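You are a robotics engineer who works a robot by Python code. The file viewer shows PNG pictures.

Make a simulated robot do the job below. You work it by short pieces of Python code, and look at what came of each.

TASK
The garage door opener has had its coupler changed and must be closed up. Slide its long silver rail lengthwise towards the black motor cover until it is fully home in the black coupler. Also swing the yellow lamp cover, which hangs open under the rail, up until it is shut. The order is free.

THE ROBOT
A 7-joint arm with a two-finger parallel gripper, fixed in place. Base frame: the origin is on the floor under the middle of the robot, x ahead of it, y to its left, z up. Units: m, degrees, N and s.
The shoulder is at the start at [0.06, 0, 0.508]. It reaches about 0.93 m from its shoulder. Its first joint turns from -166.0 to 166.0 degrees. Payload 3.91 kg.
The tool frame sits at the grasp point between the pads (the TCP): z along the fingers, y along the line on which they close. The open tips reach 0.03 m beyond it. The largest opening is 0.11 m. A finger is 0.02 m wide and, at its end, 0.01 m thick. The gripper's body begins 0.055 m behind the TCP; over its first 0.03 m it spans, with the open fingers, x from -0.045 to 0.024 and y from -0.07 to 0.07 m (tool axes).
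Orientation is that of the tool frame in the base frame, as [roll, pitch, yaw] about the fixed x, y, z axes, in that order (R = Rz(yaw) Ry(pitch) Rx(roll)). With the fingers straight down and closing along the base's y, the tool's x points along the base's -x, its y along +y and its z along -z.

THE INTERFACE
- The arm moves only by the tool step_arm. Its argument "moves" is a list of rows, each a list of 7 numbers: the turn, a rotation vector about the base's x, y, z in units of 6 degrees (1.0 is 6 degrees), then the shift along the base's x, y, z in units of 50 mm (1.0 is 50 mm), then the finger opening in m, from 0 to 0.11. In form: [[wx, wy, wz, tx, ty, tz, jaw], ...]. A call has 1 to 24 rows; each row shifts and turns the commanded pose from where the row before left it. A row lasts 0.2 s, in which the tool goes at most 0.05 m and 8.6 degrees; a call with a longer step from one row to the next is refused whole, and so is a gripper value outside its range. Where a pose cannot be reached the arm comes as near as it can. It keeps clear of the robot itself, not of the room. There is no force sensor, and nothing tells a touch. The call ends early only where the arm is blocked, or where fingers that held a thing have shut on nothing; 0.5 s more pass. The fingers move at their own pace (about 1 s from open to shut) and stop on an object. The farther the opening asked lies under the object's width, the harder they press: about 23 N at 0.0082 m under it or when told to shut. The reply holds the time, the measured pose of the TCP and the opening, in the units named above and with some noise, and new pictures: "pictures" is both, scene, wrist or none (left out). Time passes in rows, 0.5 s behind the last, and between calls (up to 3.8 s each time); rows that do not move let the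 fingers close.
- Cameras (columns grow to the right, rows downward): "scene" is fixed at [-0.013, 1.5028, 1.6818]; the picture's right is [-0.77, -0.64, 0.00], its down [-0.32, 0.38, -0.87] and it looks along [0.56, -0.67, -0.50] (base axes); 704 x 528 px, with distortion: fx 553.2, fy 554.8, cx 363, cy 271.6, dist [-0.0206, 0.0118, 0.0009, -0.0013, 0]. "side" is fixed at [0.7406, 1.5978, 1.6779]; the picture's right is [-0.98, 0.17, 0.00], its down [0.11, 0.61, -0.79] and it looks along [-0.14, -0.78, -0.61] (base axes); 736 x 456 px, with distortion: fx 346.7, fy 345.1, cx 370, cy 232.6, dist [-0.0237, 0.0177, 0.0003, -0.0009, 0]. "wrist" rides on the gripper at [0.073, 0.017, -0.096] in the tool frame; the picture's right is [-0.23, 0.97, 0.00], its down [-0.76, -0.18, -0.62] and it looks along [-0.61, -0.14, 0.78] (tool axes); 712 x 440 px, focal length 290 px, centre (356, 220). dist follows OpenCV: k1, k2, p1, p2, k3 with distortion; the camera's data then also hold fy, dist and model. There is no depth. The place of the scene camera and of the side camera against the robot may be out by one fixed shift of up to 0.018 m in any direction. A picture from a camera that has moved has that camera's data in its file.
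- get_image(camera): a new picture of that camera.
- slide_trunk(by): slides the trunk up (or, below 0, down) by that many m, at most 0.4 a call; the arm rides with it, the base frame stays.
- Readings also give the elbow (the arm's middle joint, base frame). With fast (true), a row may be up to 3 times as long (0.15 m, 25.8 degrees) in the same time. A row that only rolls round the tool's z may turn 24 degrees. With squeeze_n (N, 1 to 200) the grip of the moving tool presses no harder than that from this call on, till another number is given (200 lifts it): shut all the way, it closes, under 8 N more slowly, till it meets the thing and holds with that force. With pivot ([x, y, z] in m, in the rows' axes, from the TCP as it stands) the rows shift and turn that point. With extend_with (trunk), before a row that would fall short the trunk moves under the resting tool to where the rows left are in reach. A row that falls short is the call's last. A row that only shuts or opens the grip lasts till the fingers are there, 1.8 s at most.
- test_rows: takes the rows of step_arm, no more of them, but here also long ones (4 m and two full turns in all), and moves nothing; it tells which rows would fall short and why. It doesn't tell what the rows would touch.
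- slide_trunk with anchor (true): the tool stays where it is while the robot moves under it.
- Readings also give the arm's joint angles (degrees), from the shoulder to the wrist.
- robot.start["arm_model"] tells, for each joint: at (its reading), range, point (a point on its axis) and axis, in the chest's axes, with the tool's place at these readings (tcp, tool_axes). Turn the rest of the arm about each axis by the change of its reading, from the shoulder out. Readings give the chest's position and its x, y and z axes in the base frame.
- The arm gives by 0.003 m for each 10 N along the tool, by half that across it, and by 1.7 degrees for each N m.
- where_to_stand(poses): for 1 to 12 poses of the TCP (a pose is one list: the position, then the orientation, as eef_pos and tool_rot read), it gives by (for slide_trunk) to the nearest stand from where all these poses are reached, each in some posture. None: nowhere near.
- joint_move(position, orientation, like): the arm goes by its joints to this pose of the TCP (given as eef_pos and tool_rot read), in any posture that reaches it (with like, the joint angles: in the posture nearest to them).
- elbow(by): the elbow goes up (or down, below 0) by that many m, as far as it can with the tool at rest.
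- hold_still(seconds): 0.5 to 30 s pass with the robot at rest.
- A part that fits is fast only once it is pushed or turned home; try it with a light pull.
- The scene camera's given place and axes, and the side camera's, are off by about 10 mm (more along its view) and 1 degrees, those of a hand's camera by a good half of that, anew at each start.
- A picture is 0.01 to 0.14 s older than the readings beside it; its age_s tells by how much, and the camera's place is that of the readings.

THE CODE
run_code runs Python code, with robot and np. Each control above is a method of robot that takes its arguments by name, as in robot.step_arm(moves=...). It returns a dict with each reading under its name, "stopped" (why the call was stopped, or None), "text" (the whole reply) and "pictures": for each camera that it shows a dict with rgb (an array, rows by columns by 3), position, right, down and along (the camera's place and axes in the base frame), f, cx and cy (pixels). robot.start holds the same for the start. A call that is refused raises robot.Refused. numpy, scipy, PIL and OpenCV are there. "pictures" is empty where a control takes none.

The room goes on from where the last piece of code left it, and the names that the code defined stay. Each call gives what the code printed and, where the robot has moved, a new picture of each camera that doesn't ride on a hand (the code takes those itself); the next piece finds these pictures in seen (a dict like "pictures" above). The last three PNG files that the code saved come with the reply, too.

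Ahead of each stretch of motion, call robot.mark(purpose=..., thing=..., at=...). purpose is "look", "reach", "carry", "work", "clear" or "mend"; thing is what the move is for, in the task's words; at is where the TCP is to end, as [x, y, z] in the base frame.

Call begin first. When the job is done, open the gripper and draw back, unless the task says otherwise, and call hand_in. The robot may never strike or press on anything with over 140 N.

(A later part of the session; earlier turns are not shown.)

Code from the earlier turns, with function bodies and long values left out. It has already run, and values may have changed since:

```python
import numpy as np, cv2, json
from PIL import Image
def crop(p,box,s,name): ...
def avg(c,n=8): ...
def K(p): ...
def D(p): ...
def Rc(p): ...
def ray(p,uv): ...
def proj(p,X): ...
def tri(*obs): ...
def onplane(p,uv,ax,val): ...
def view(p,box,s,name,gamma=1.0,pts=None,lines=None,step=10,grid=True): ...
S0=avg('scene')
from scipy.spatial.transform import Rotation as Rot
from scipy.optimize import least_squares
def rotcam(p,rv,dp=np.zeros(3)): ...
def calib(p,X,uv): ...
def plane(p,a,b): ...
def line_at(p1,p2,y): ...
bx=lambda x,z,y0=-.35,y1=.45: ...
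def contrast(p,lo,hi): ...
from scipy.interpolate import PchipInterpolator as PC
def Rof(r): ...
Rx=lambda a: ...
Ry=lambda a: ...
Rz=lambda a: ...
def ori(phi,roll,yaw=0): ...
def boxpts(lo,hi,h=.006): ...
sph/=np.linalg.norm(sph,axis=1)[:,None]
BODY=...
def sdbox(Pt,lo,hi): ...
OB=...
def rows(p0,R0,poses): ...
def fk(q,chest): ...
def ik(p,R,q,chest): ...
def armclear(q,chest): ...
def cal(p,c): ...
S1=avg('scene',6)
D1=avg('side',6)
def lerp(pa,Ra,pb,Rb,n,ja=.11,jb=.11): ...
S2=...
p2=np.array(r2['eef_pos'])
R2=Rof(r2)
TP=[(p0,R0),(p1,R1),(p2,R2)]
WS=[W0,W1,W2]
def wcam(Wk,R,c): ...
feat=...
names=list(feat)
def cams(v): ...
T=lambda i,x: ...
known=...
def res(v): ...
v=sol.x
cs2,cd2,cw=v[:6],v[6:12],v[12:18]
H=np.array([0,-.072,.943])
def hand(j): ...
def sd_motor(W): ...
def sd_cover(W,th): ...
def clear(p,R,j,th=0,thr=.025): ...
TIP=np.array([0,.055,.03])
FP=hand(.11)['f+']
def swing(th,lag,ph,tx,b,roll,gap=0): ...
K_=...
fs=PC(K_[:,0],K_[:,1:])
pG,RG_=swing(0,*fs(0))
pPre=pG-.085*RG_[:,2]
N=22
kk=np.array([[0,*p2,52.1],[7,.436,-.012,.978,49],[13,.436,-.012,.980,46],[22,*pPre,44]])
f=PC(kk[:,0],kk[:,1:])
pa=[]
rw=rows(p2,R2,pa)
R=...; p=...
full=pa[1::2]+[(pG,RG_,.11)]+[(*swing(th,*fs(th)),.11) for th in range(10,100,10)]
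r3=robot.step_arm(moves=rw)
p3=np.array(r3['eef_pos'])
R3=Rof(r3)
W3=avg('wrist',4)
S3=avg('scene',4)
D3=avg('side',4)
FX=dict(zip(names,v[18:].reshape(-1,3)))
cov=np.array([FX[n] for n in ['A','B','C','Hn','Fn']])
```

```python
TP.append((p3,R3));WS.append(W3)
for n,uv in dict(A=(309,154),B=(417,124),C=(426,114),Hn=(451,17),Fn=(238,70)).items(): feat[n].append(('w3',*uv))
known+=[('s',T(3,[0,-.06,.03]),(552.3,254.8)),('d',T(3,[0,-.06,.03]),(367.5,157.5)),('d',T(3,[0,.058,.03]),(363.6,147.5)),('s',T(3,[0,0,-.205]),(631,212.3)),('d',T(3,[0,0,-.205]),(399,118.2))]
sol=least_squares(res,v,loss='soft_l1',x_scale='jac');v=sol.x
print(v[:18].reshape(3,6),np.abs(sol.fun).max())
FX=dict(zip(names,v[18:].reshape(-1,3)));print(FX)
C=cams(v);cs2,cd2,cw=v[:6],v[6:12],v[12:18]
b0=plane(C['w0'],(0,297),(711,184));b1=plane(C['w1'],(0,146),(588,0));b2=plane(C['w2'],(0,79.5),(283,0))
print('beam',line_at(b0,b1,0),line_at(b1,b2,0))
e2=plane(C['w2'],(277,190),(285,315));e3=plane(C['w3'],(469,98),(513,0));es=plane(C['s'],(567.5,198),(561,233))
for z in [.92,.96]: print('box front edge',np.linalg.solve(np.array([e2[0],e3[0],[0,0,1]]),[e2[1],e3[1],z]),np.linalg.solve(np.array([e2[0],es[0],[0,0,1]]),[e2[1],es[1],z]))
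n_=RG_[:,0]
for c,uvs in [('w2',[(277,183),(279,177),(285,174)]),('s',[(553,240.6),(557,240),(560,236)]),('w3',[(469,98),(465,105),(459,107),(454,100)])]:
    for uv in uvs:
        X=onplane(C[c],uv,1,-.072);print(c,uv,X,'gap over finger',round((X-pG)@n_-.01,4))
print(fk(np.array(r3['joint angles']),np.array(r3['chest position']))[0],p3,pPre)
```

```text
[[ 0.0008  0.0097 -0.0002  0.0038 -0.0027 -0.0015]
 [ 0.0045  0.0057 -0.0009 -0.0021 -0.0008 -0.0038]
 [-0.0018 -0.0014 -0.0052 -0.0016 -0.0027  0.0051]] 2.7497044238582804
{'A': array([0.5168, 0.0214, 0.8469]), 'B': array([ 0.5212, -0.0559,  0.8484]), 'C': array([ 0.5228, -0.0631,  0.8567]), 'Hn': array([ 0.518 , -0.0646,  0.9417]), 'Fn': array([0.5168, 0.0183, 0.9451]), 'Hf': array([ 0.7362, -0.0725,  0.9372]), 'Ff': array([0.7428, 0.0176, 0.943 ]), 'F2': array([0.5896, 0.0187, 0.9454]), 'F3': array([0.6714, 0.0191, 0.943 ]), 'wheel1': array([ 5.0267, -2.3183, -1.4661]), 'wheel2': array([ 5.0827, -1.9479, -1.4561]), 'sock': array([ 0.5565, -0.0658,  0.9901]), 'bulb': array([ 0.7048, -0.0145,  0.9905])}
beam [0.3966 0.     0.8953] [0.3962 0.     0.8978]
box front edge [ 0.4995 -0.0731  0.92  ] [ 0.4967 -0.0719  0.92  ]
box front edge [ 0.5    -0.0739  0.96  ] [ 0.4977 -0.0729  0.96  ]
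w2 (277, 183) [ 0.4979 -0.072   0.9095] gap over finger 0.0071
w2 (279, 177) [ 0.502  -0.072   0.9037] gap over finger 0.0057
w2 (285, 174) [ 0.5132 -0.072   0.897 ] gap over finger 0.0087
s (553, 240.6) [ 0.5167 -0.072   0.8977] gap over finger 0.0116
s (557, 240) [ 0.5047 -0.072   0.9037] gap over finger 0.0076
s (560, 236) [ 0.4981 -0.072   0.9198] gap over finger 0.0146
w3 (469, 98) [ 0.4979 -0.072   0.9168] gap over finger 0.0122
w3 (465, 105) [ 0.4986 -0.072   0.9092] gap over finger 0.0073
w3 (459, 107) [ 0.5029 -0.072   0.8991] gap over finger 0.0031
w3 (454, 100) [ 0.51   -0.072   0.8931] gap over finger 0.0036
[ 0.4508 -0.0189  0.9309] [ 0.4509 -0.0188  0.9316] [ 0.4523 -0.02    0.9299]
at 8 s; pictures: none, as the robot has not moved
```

```python
def pose(r):
    a,B,_=fk(np.array(r['joint angles']),np.array(r['chest position']))
    return (np.array(r['eef_pos'])*2+a)/3,Rof(r)
K_=np.array([[0,0,44,.535,.0945,-180,.007],[10,9,43,.535,.093,-180,0],[20,16,41,.536,.086,-180,0],[45,17,32,.541,.072,-180,0],[70,8,21,.548,.068,-180,0],[90,0,12,.55,.068,-180,0],[100,0,12,.55,.068,-180,0]])
fs=PC(K_[:,0],K_[:,1:]);pG,RG_=swing(0,*fs(0))
pc,Rc_=pose(r3)
pa=[(pG-s*RG_[:,2],RG_,.11) for s in [.068,.048,.03,.014,0]]
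r4=robot.step_arm(moves=rows(pc,Rc_,pa));print(r4['text'],pG)
p4,R4=pose(r4)
def look(r,pts=None):
    W=wcam(avg('wrist',3),Rof(r),cw);S_=cal(avg('scene',4),cs2);D_=cal(avg('side',4),cd2)
    view(W,(0,0,712,440),2,'a.png',.6,step=50,pts=pts)
    view(S_,(420,140,650,310),5.5,'b.png',.6,pts=pts)
    view(D_,(295,90,415,200),9,'c.png',.6,pts=pts)
    return W,S_,D_
W4,S4,D4=look(r4)
```

```text
t: 10.1
eef_pos: [0.4771, -0.017, 0.9086]
tool_rot: [175.9, -47.7, -1.8]
opening: 0.1101
joint angles: [-35.3, -19.5, -23.7, 102.0, -26.0, 51.3, -158.7]
elbow: [-0.0093, -0.0672, 0.9722]
joints allow a turn about the tool's z of: [320.0, -40.0]
trunk travel left (down, up): [-0.165, 0.025]
chest position: [0.0001, 0.0008, 0.6082]
chest axes: [[1.0, -0.0001, 0.0009], [0.0001, 1.0, -0.0006], [-0.0009, 0.0006, 1.0]]
stopped in row 5: the arm was blocked; the commanded pose is now the measured one [ 0.5134 -0.018   0.8693]
at 10 s; pictures: scene, side, a.png, b.png, c.png
```

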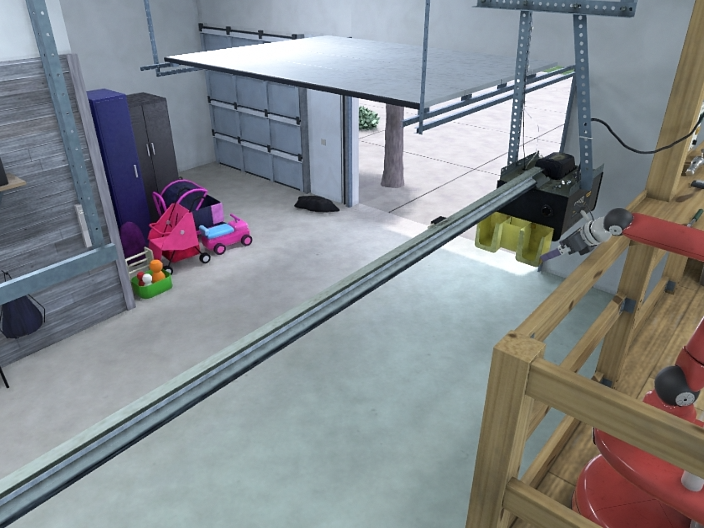

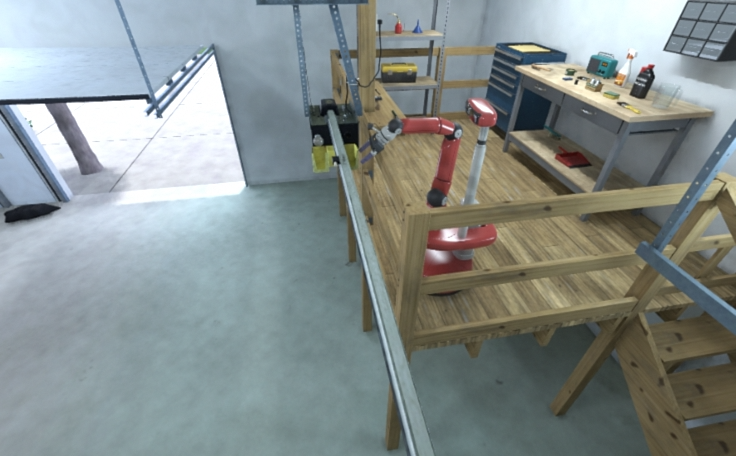

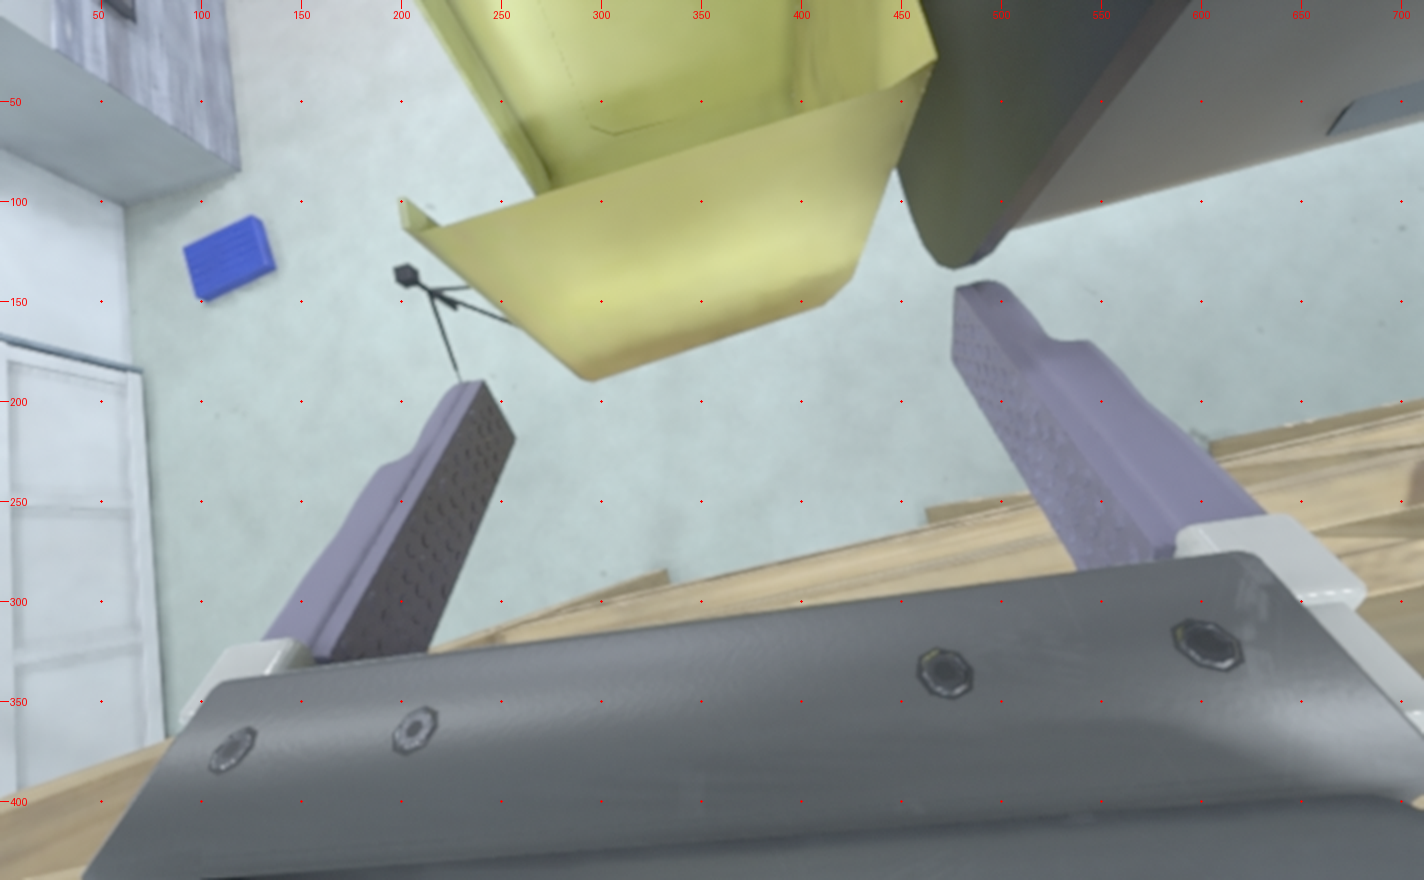

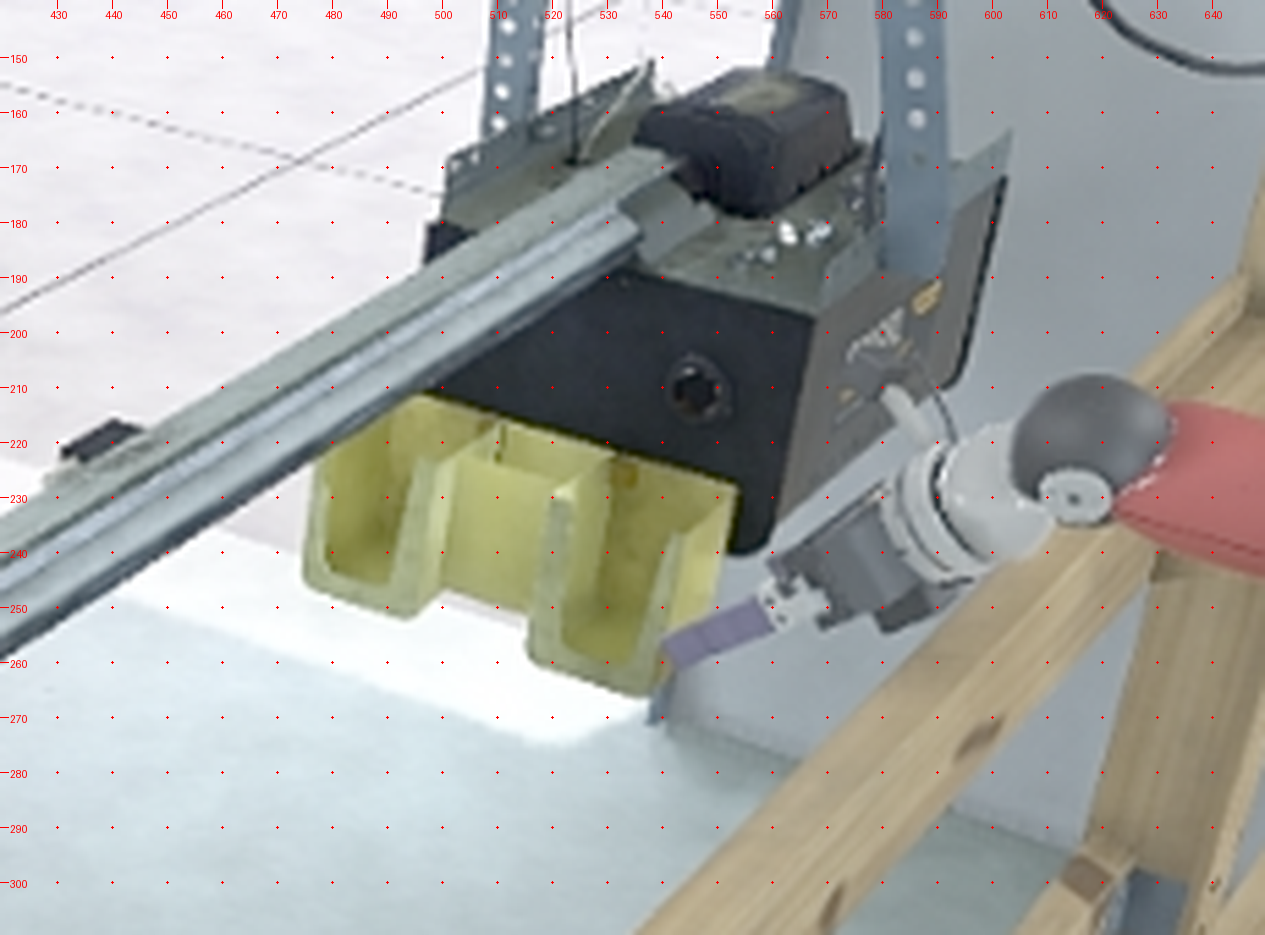

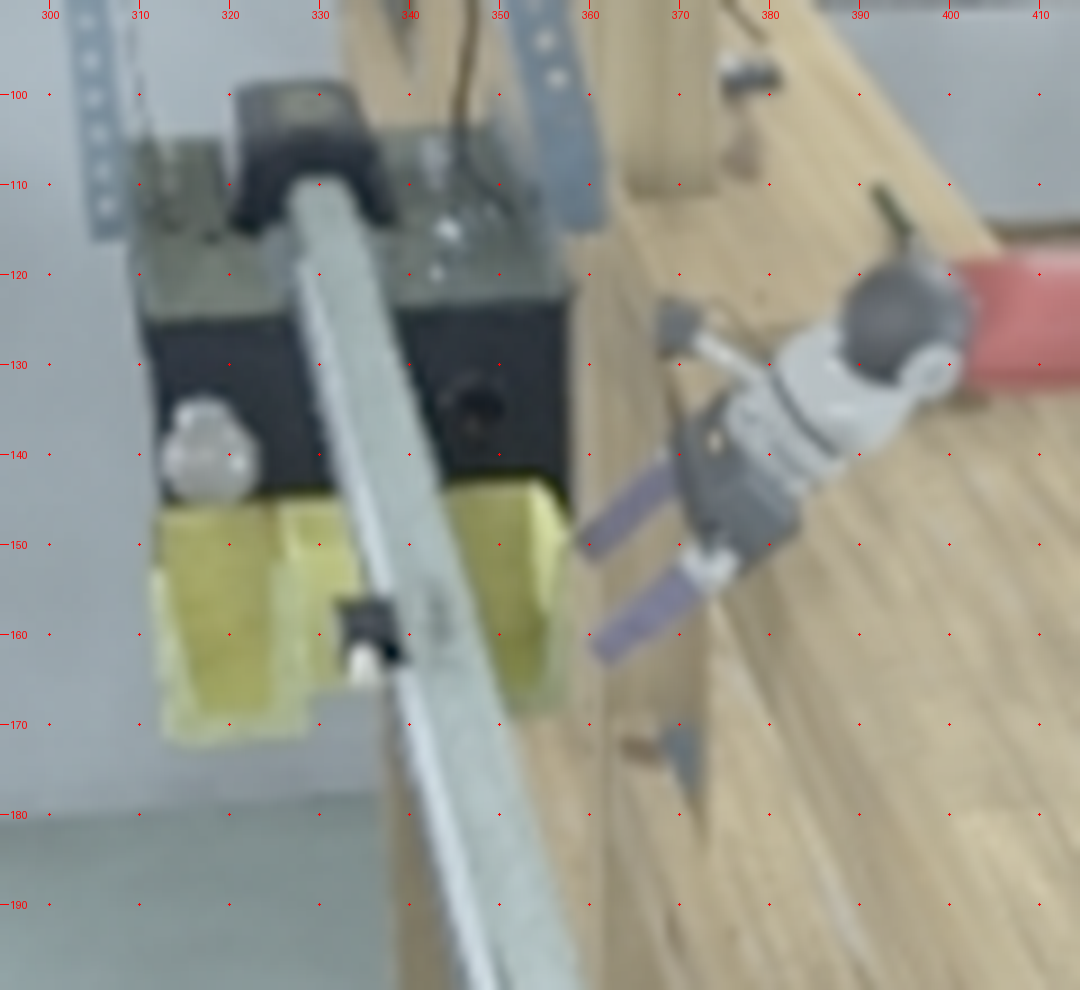

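```python
print('rot in tool',np.degrees(Rot.from_matrix(RG_.T@R4).as_rotvec()),'base',np.degrees(Rot.from_matrix(R4@RG_.T).as_rotvec()))
print('shift in tool',RG_.T@(p4-pG))
for n,x in dict(tipup=[.01,.055,.03],tipupo=[.01,.065,.03],tiplo=[-.01,.055,.03],ftip=[0,-.055,.03],bump1=[-.045,.04,-.055],bump2=[-.045,-.04,-.055],wrist=[0,0,-.205]).items(): print(n,p4+R4@x, RG_.T@(p4+R4@x-pG-RG_@x))
print(clear(p4,R4,.11))
q=np.array(r4['joint angles']);print(fk(q,np.array(r4['chest position']))[2],armclear(q,np.array(r4['chest position'])))
print({k:r4[k] for k in r4 if k not in('text','pictures')})
print(robot.get_image(camera='wrist')['text'])
for uv in [(490,127),(483,131),(476,133),(468,130),(461,120)]: print(onplane(W4,uv,1,-.072))
view(W4,(420,80,580,200),7,'a.png',.6,step=20)
view(S4,(530,215,630,285),12,'b.png',.7,lines=[([.397,-.1,.898],[.397,.1,.898])])
view(D4,(350,90,510,260),6,'c.png',.8)
```

```text
rot in tool [-5.4128  1.6553  1.2916] base [-2.831  -1.6553 -4.7908]
shift in tool [ 0.0028 -0.0003 -0.0533]
tipup [ 0.5012 -0.0755  0.8983] [ 0.0023  0.0025 -0.0589]
tipupo [ 0.5003 -0.0854  0.8988] [ 0.0021  0.0024 -0.0599]
tiplo [ 0.4877 -0.075   0.8835] [ 0.0024  0.002  -0.0583]
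ftip [0.5037 0.0342 0.8856] [ 0.005   0.0028 -0.0483]
bump1 [ 0.403  -0.0513  0.914 ] [ 0.0004 -0.0067 -0.0555]
bump2 [0.4097 0.0283 0.9101] [ 0.0023 -0.0063 -0.0479]
wrist [0.3263 0.0017 1.046 ] [-0.0029 -0.0197 -0.0523]
{'body/beam': 0.016, 'f+/box': 0.005, 'f+/cover': 0.019, 'f-/cover': 0.016}
[[ 0.0594  0.0002  0.4409]
 [ 0.0594  0.0001  0.6084]
 [ 0.0288 -0.0215  0.7143]
 [-0.007  -0.0656  0.973 ]
 [ 0.0979 -0.0485  1.0219]
 [ 0.3265  0.0002  1.046 ]
 [ 0.3779 -0.0064  0.9989]] 0.105
{'stopped': 'stopped in row 5: the arm was blocked; the commanded pose is now the measured one', 't': 10.1, 'eef_pos': [0.4771, -0.017, 0.9086], 'tool_rot': [175.9, -47.7, -1.8], 'opening': 0.1101, 'joint angles': [-35.3, -19.5, -23.7, 102.0, -26.0, 51.3, -158.7], 'elbow': [-0.0093, -0.0672, 0.9722], "joints allow a turn about the tool's z of": [320.0, -40.0], 'trunk travel left (down, up)': [-0.165, 0.025], 'chest position': [0.0001, 0.0008, 0.6082], 'chest axes': [[1.0, -0.0001, 0.0009], [0.0001, 1.0, -0.0006], [-0.0009, 0.0006, 1.0]], 'stopped in row 5': 'the arm was blocked; the commanded pose is now the measured one'}
taken
[ 0.4976 -0.072   0.9148]
[ 0.4993 -0.072   0.9082]
[ 0.5018 -0.072   0.9013]
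[ 0.5067 -0.072   0.8943]
[ 0.5139 -0.072   0.8902]
at 10 s; pictures: a.png, b.png, c.png
```

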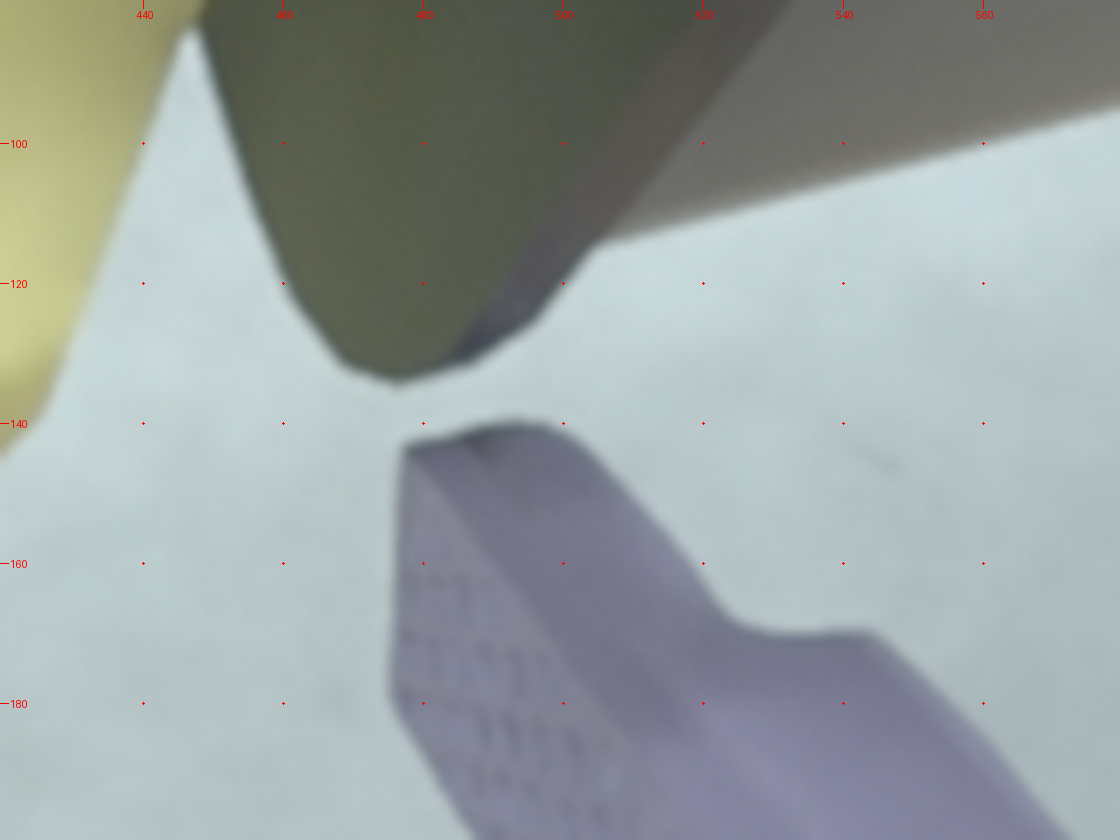

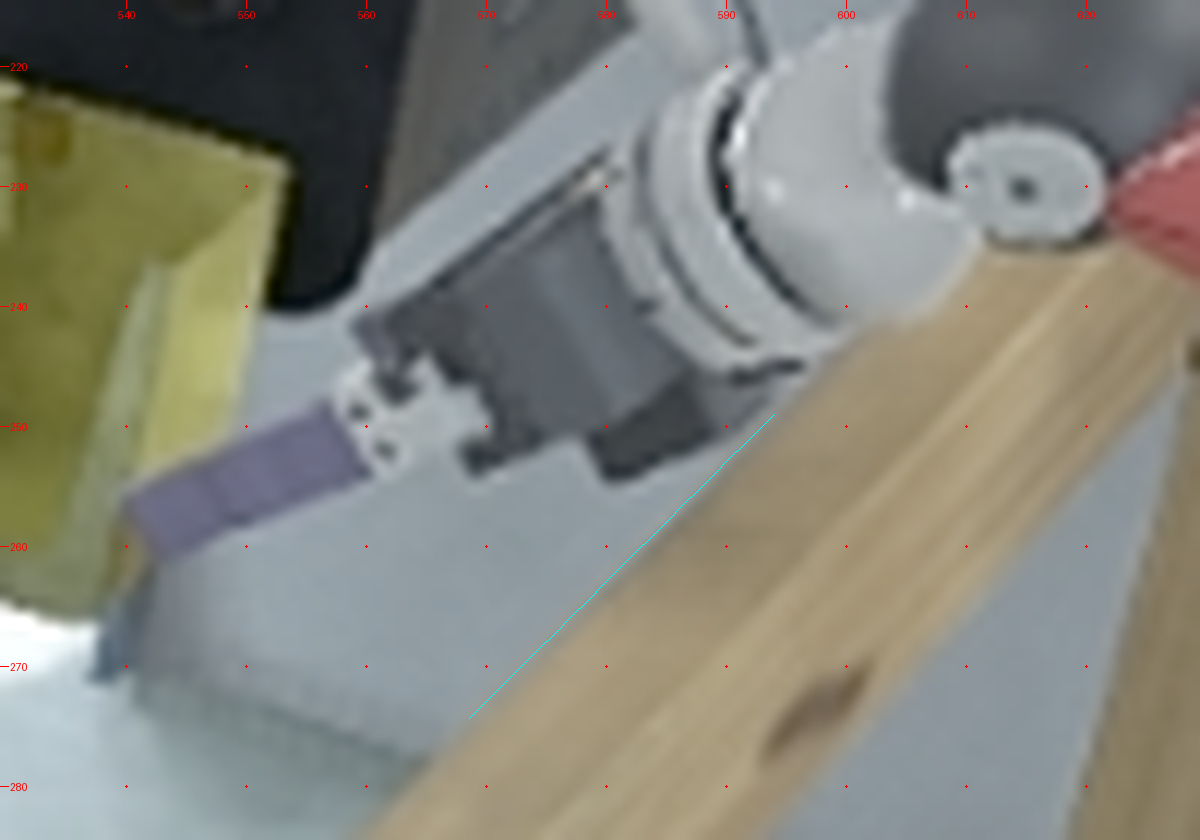

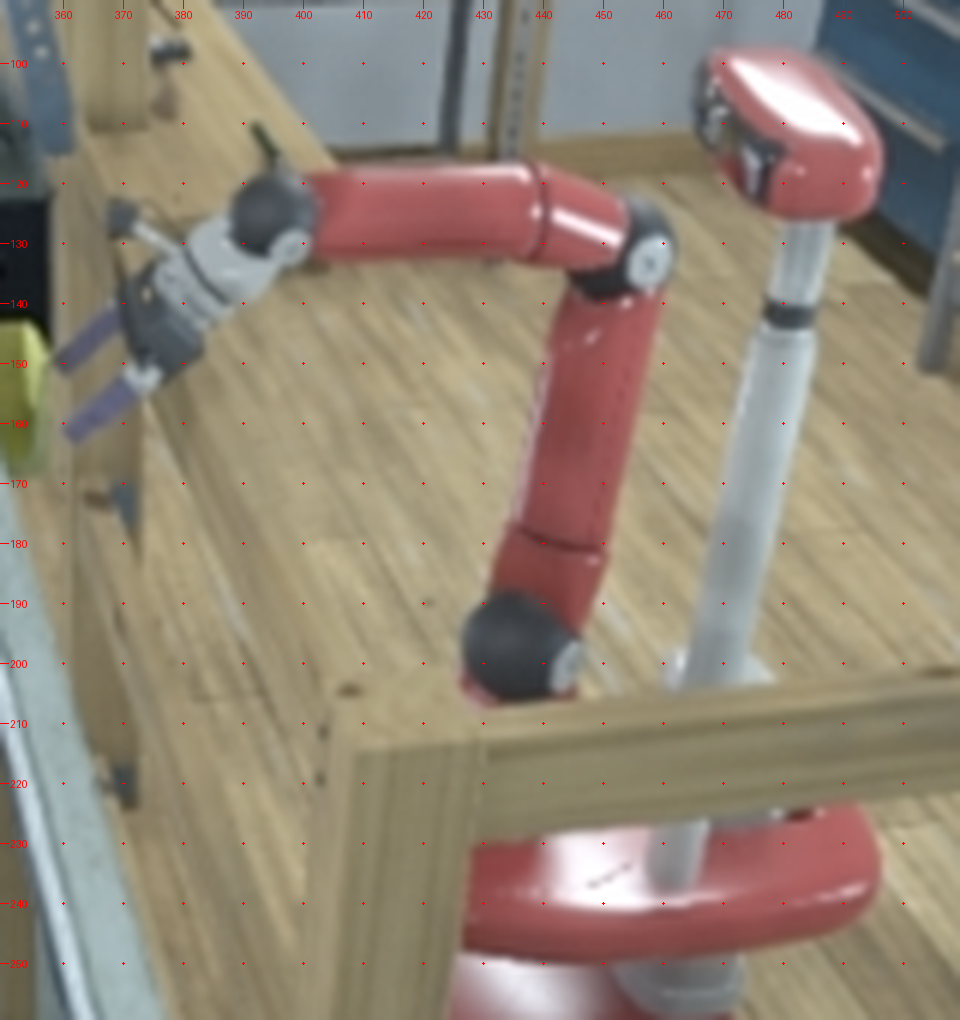

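```python
def edges(lo,hi,p,R):
    import itertools
    V=[np.array(x) for x in itertools.product(*zip(lo,hi))]
    return [(p+R@a,p+R@b) for a,b in itertools.combinations(V,2) if (a!=b).sum()==1]
ims=[]
for pic,(p,R),box,s in [(cal(S0,cs2),TP[0],(535,235,585,285),8),(cal(S1,cs2),TP[1],(540,200,590,250),8),(cal(S2,cs2),TP[2],(565,195,615,245),8),(cal(S3,cs2),TP[3],(565,210,615,260),8),(S4,(p4,R4),(552,215,602,265),8),(cal(D1,cd2),TP[1],(357,127,382,152),16)]:
    view(pic,box,s,'t.png',.6,grid=False);a=Image.open('t.png').copy()
    view(pic,box,s,'t.png',.6,grid=False,lines=edges([-.043,-.03,-.1],[-.024,.03,-.065],p,R));ims.append((a,Image.open('t.png').copy()))
for k,n in enumerate(['a.png','b.png']):
    M=Image.new('RGB',(1200,800))
    for i in range(3): M.paste(ims[3*k+i][0],(400*i,0));M.paste(ims[3*k+i][1],(400*i,400))
    M.save(n)
import os;os.remove('t.png')
```

```text
at 10 s; pictures: a.png, b.png
```

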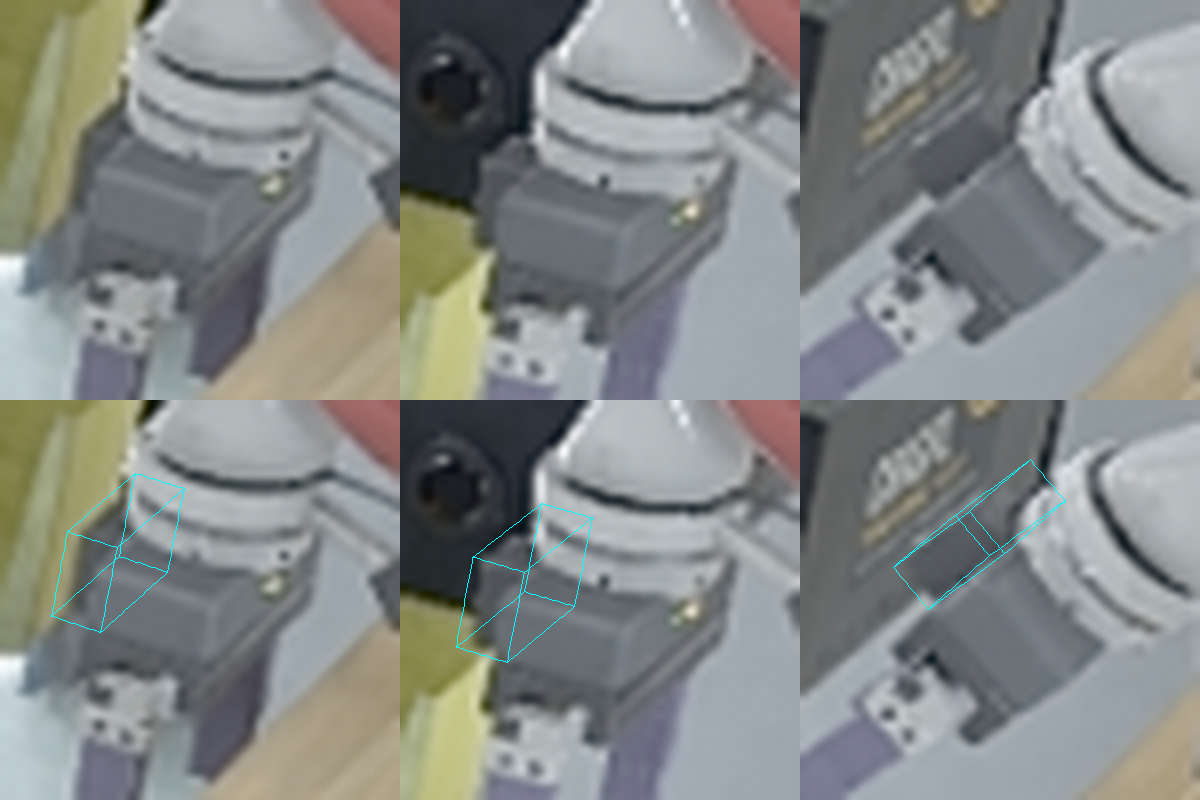

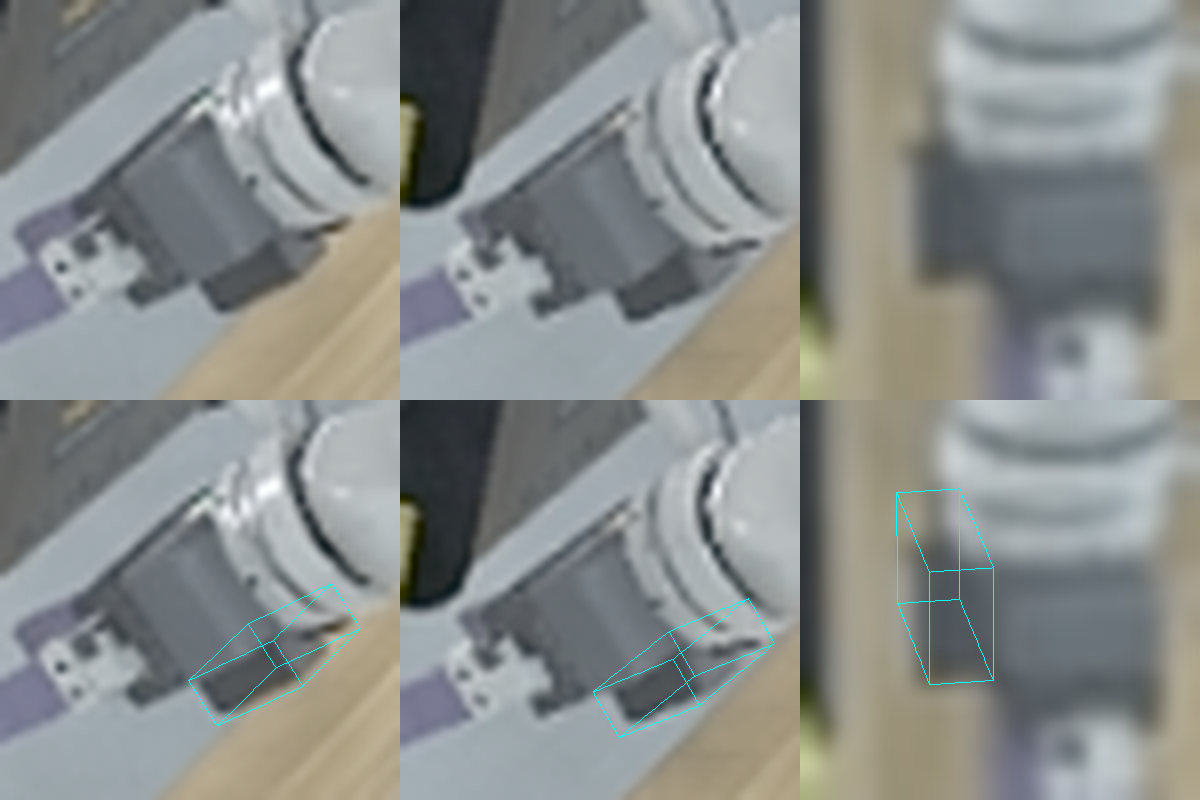

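```python
hull=np.vstack([np.linspace([-.024,s*.058,z],[-.045,s*.022,z],8) for s in (1,-1) for z in np.linspace(-.103,-.065,7)])
BODY['body']=np.vstack([boxpts([-.024,-.058,-.105],[.024,.058,-.048]),boxpts([-.045,-.022,-.103],[0,.022,-.065]),hull])
def sd_motor(W): return sdbox(W,[.498,-.39,.894],[.755,-.071,1.062])
K_=np.array([[0,0,37,.538,.093,-165,.005],[10,3,37,.539,.091,-166,0],[20,4,36,.541,.085,-169,0],[45,4,29,.546,.072,-175,0],[70,0,19,.551,.068,-180,0],[90,0,12,.553,.068,-180,0],[100,0,12,.553,.068,-180,0]])
fs=PC(K_[:,0],K_[:,1:])
for th in [0,5,10,15,20,25,30,35,40,50,60,70,80,90]:
    p,R=swing(th,*fs(th));print(th,p,clear(p,R,.11,th,.02))
pG,RG_=swing(0,*fs(0))
print('tip up',pG+RG_@[.01,.055,.03],'tip low',pG+RG_@[-.01,.055,.03])
print(RG_.T@(p4-pG))
pB=pG-.066*RG_[:,2]
pa=[(p4-.009*R4[:,2],R4,.11)]+lerp(p4-.009*R4[:,2],R4,pB,RG_,2)+[(pG-s*RG_[:,2],RG_,.11) for s in [.055,.045,.035]]
for (p,R,j),r in zip(pa,rows(p4,R4,pa)): print(p,round(np.linalg.norm(r[:3])*6,1),p+R@[.01,.055,.03],clear(p,R,j,0,.02))
print(robot.test_rows(moves=rows(p4,R4,pa+[(*swing(th,*fs(th)),.11) for th in range(0,100,10)]))['text'])
```

```text
0 [ 0.5226 -0.0197  0.8794] {'body/beam': 0.014, 'body/box': 0.007, 'body/cover': 0.012, 'cam/box': 0.008, 'f+/box': 0.002, 'f+/cover': 0.004, 'f-/cover': 0.011}
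5 [ 0.5228 -0.01    0.8833] {'body/beam': 0.015, 'body/box': 0.008, 'body/cover': 0.013, 'cam/box': 0.009, 'f+/box': 0.002, 'f+/cover': 0.001, 'f-/cover': 0.015}
10 [ 0.523  -0.0033  0.889 ] {'body/beam': 0.018, 'body/box': 0.008, 'body/cover': 0.014, 'cam/box': 0.008, 'f+/box': 0.002, 'f+/cover': -0.0, 'f-/cover': 0.017}
15 [0.523  0.0016 0.8962] {'body/box': 0.008, 'body/cover': 0.015, 'cam/box': 0.007, 'f+/box': 0.002, 'f+/cover': -0.0, 'f-/cover': 0.018}
20 [0.5229 0.0054 0.9044] {'body/box': 0.009, 'body/cover': 0.016, 'cam/box': 0.006, 'f+/box': 0.004, 'f+/cover': 0.0, 'f-/cover': 0.019}
25 [0.5228 0.0081 0.913 ] {'body/box': 0.01, 'body/cover': 0.018, 'cam/box': 0.007, 'f+/box': 0.006, 'f+/cover': -0.0}
30 [0.5226 0.0098 0.9216] {'body/box': 0.011, 'body/cover': 0.019, 'cam/box': 0.009, 'f+/box': 0.009, 'f+/cover': -0.0}
35 [0.5224 0.0108 0.9301] {'body/box': 0.012, 'cam/box': 0.012, 'f+/box': 0.011, 'f+/cover': 0.0}
40 [0.5222 0.0113 0.9382] {'body/box': 0.013, 'cam/box': 0.016, 'f+/box': 0.013, 'f+/cover': -0.0}
50 [0.522  0.0111 0.9528] {'body/box': 0.015, 'f+/box': 0.017, 'f+/cover': -0.0}
60 [0.5221 0.0081 0.9671] {'body/box': 0.018, 'f+/cover': -0.0}
70 [0.5226 0.0036 0.9804] {'f+/cover': -0.0}
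80 [ 0.5233 -0.0019  0.9926] {'f+/cover': -0.0}
90 [ 0.5237 -0.0102  1.004 ] {'f+/cover': 0.0}
tip up [ 0.5438 -0.0754  0.8577] tip low [ 0.5322 -0.0703  0.8423]
[-0.0047 -0.0009 -0.0538]
[ 0.4704 -0.0168  0.9144] 0.0 [ 0.4946 -0.0746  0.9043] {'f+/box': 0.003}
[ 0.4702 -0.0183  0.9168] 8.0 [ 0.4927 -0.0754  0.9009] {'f+/box': 0.005, 'f-/cover': 0.018}
[ 0.4699 -0.0197  0.9191] 8.0 [ 0.4911 -0.0754  0.8974] {'body/beam': 0.02, 'f+/box': 0.007, 'f-/cover': 0.015}
[ 0.4787 -0.0197  0.9125] 0.0 [ 0.4999 -0.0754  0.8908] {'body/beam': 0.013, 'f+/box': 0.002, 'f-/cover': 0.011}
[ 0.4867 -0.0197  0.9065] 0.0 [ 0.5079 -0.0754  0.8848] {'body/beam': 0.011, 'f+/box': 0.001, 'f+/cover': 0.014, 'f-/cover': 0.011}
[ 0.4947 -0.0197  0.9005] 0.0 [ 0.5159 -0.0754  0.8788] {'body/beam': 0.011, 'f+/box': 0.002, 'f+/cover': 0.009, 'f-/cover': 0.011}
every row is in reach
at 10 s; pictures: scene, side
```

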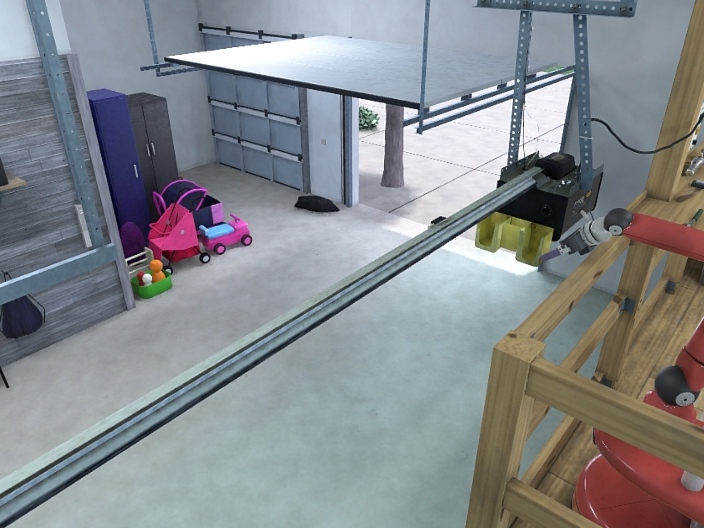

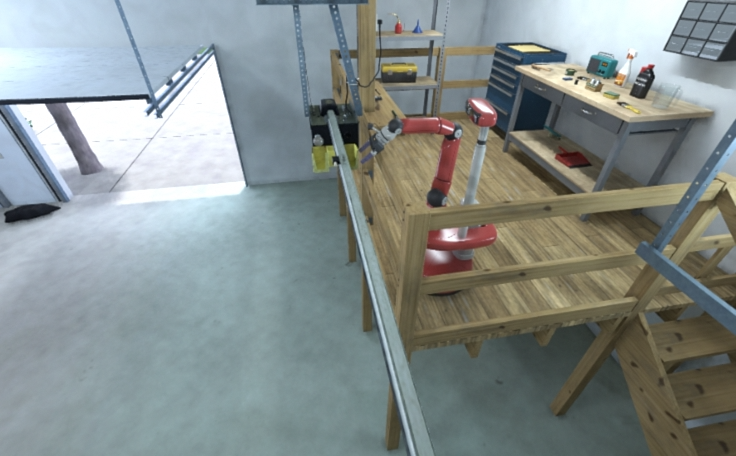

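```python
K_=np.array([[0,0,37.5,.536,.0965,-163,.005],[10,3,37,.537,.095,-164,0],[20,5,35.5,.539,.088,-168,0],[45,4,28,.545,.072,-175,0],[70,0,19,.551,.068,-180,0],[90,0,12,.553,.068,-180,0],[100,0,12,.553,.068,-180,0]])
fs=PC(K_[:,0],K_[:,1:])
for th in [0,5,10,15,20,25,30,40]:
    p,R=swing(th,*fs(th));print(th,p,clear(p,R,.11,th,.02))
pG,RG_=swing(0,*fs(0))
pB=pG-.064*RG_[:,2]
pa=[(p4-.009*R4[:,2],R4,.11)]+lerp(p4-.009*R4[:,2],R4,pB,RG_,3)+[(pG-s*RG_[:,2],RG_,.11) for s in [.056,.047,.038]]
for (p,R,j),r in zip(pa,rows(p4,R4,pa)): print(p,round(np.linalg.norm(r[:3])*6,1),p+R@[.01,.055,.03],clear(p,R,j,0,.02))
robot.mark(purpose='mend',thing='yellow lamp cover',at=[float(x) for x in pa[-1][0]])
r5=robot.step_arm(moves=rows(p4,R4,pa));print(r5['text'])
p5,R5=pose(r5);print(p5-pa[-1][0],np.degrees(Rot.from_matrix(RG_.T@R5).as_rotvec()),p5+R5@[.01,.055,.03],clear(p5,R5,.11))
W5,S5,D5=look(r5)
```

```text
0 [ 0.522  -0.0197  0.8775] {'body/beam': 0.013, 'body/box': 0.008, 'body/cover': 0.011, 'cam/box': 0.007, 'f+/box': 0.005, 'f+/cover': 0.003, 'f-/cover': 0.01}
5 [ 0.5221 -0.0098  0.8814] {'body/beam': 0.014, 'body/box': 0.009, 'body/cover': 0.013, 'cam/box': 0.008, 'f+/box': 0.006, 'f+/cover': 0.0, 'f-/cover': 0.014}
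10 [ 0.5222 -0.0024  0.8866] {'body/beam': 0.016, 'body/box': 0.01, 'body/cover': 0.014, 'cam/box': 0.009, 'f+/box': 0.006, 'f+/cover': -0.001, 'f-/cover': 0.017}
15 [0.5218 0.0027 0.8932] {'body/beam': 0.019, 'body/box': 0.011, 'body/cover': 0.016, 'cam/box': 0.01, 'f+/box': 0.006, 'f+/cover': -0.001, 'f-/cover': 0.018}
20 [0.5212 0.0067 0.9013] {'body/box': 0.013, 'body/cover': 0.018, 'cam/box': 0.01, 'f+/box': 0.007, 'f+/cover': -0.0, 'f-/cover': 0.019}
25 [0.521  0.0096 0.9104] {'body/box': 0.014, 'body/cover': 0.02, 'cam/box': 0.011, 'f+/box': 0.009, 'f+/cover': -0.0}
30 [0.5208 0.0112 0.9197] {'body/box': 0.014, 'cam/box': 0.013, 'f+/box': 0.011, 'f+/cover': -0.0}
40 [0.5207 0.0119 0.9376] {'body/box': 0.015, 'cam/box': 0.019, 'f+/box': 0.014, 'f+/cover': -0.0}
[ 0.4704 -0.0168  0.9144] 0.0 [ 0.4946 -0.0746  0.9043] {'f+/box': 0.003}
[ 0.4707 -0.0178  0.9151] 5.9 [ 0.4932 -0.0753  0.9006] {'f+/box': 0.005, 'f-/cover': 0.018}
[ 0.4709 -0.0187  0.9158] 5.9 [ 0.492  -0.0754  0.8968] {'f+/box': 0.006, 'f-/cover': 0.015}
[ 0.4712 -0.0197  0.9165] 5.9 [ 0.491  -0.0752  0.893 ] {'body/beam': 0.018, 'f+/box': 0.007, 'f-/cover': 0.012}
[ 0.4776 -0.0197  0.9116] 0.0 [ 0.4974 -0.0752  0.8882] {'body/beam': 0.013, 'f+/box': 0.005, 'f-/cover': 0.01}
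[ 0.4847 -0.0197  0.9061] 0.0 [ 0.5045 -0.0752  0.8827] {'body/beam': 0.01, 'f+/box': 0.005, 'f+/cover': 0.016, 'f-/cover': 0.01}
[ 0.4918 -0.0197  0.9007] 0.0 [ 0.5117 -0.0752  0.8772] {'body/beam': 0.01, 'f+/box': 0.005, 'f+/cover': 0.011, 'f-/cover': 0.01}
t: 12.4
eef_pos: [0.4906, -0.0189, 0.9012]
tool_rot: [-158.6, -49.3, -26.2]
opening: 0.1101
joint angles: [-35.4, -20.6, -27.2, 105.7, -18.9, 40.8, -150.4]
elbow: [-0.0106, -0.0711, 0.9705]
joints allow a turn about the tool's z of: [360.0, -60.0]
trunk travel left (down, up): [-0.165, 0.025]
chest position: [0.0005, 0.0008, 0.6083]
chest axes: [[1.0, 0.0, -0.0004], [0.0, 1.0, -0.0006], [0.0004, 0.0006, 1.0]]
[-0.0011  0.0007  0.0003] [ 0.8957 -0.155  -0.2661] [ 0.5115 -0.074   0.8772] {'body/beam': 0.009, 'f+/box': 0.005, 'f+/cover': 0.01, 'f-/cover': 0.011}
at 12 s; pictures: scene, side, a.png, b.png, c.png
```

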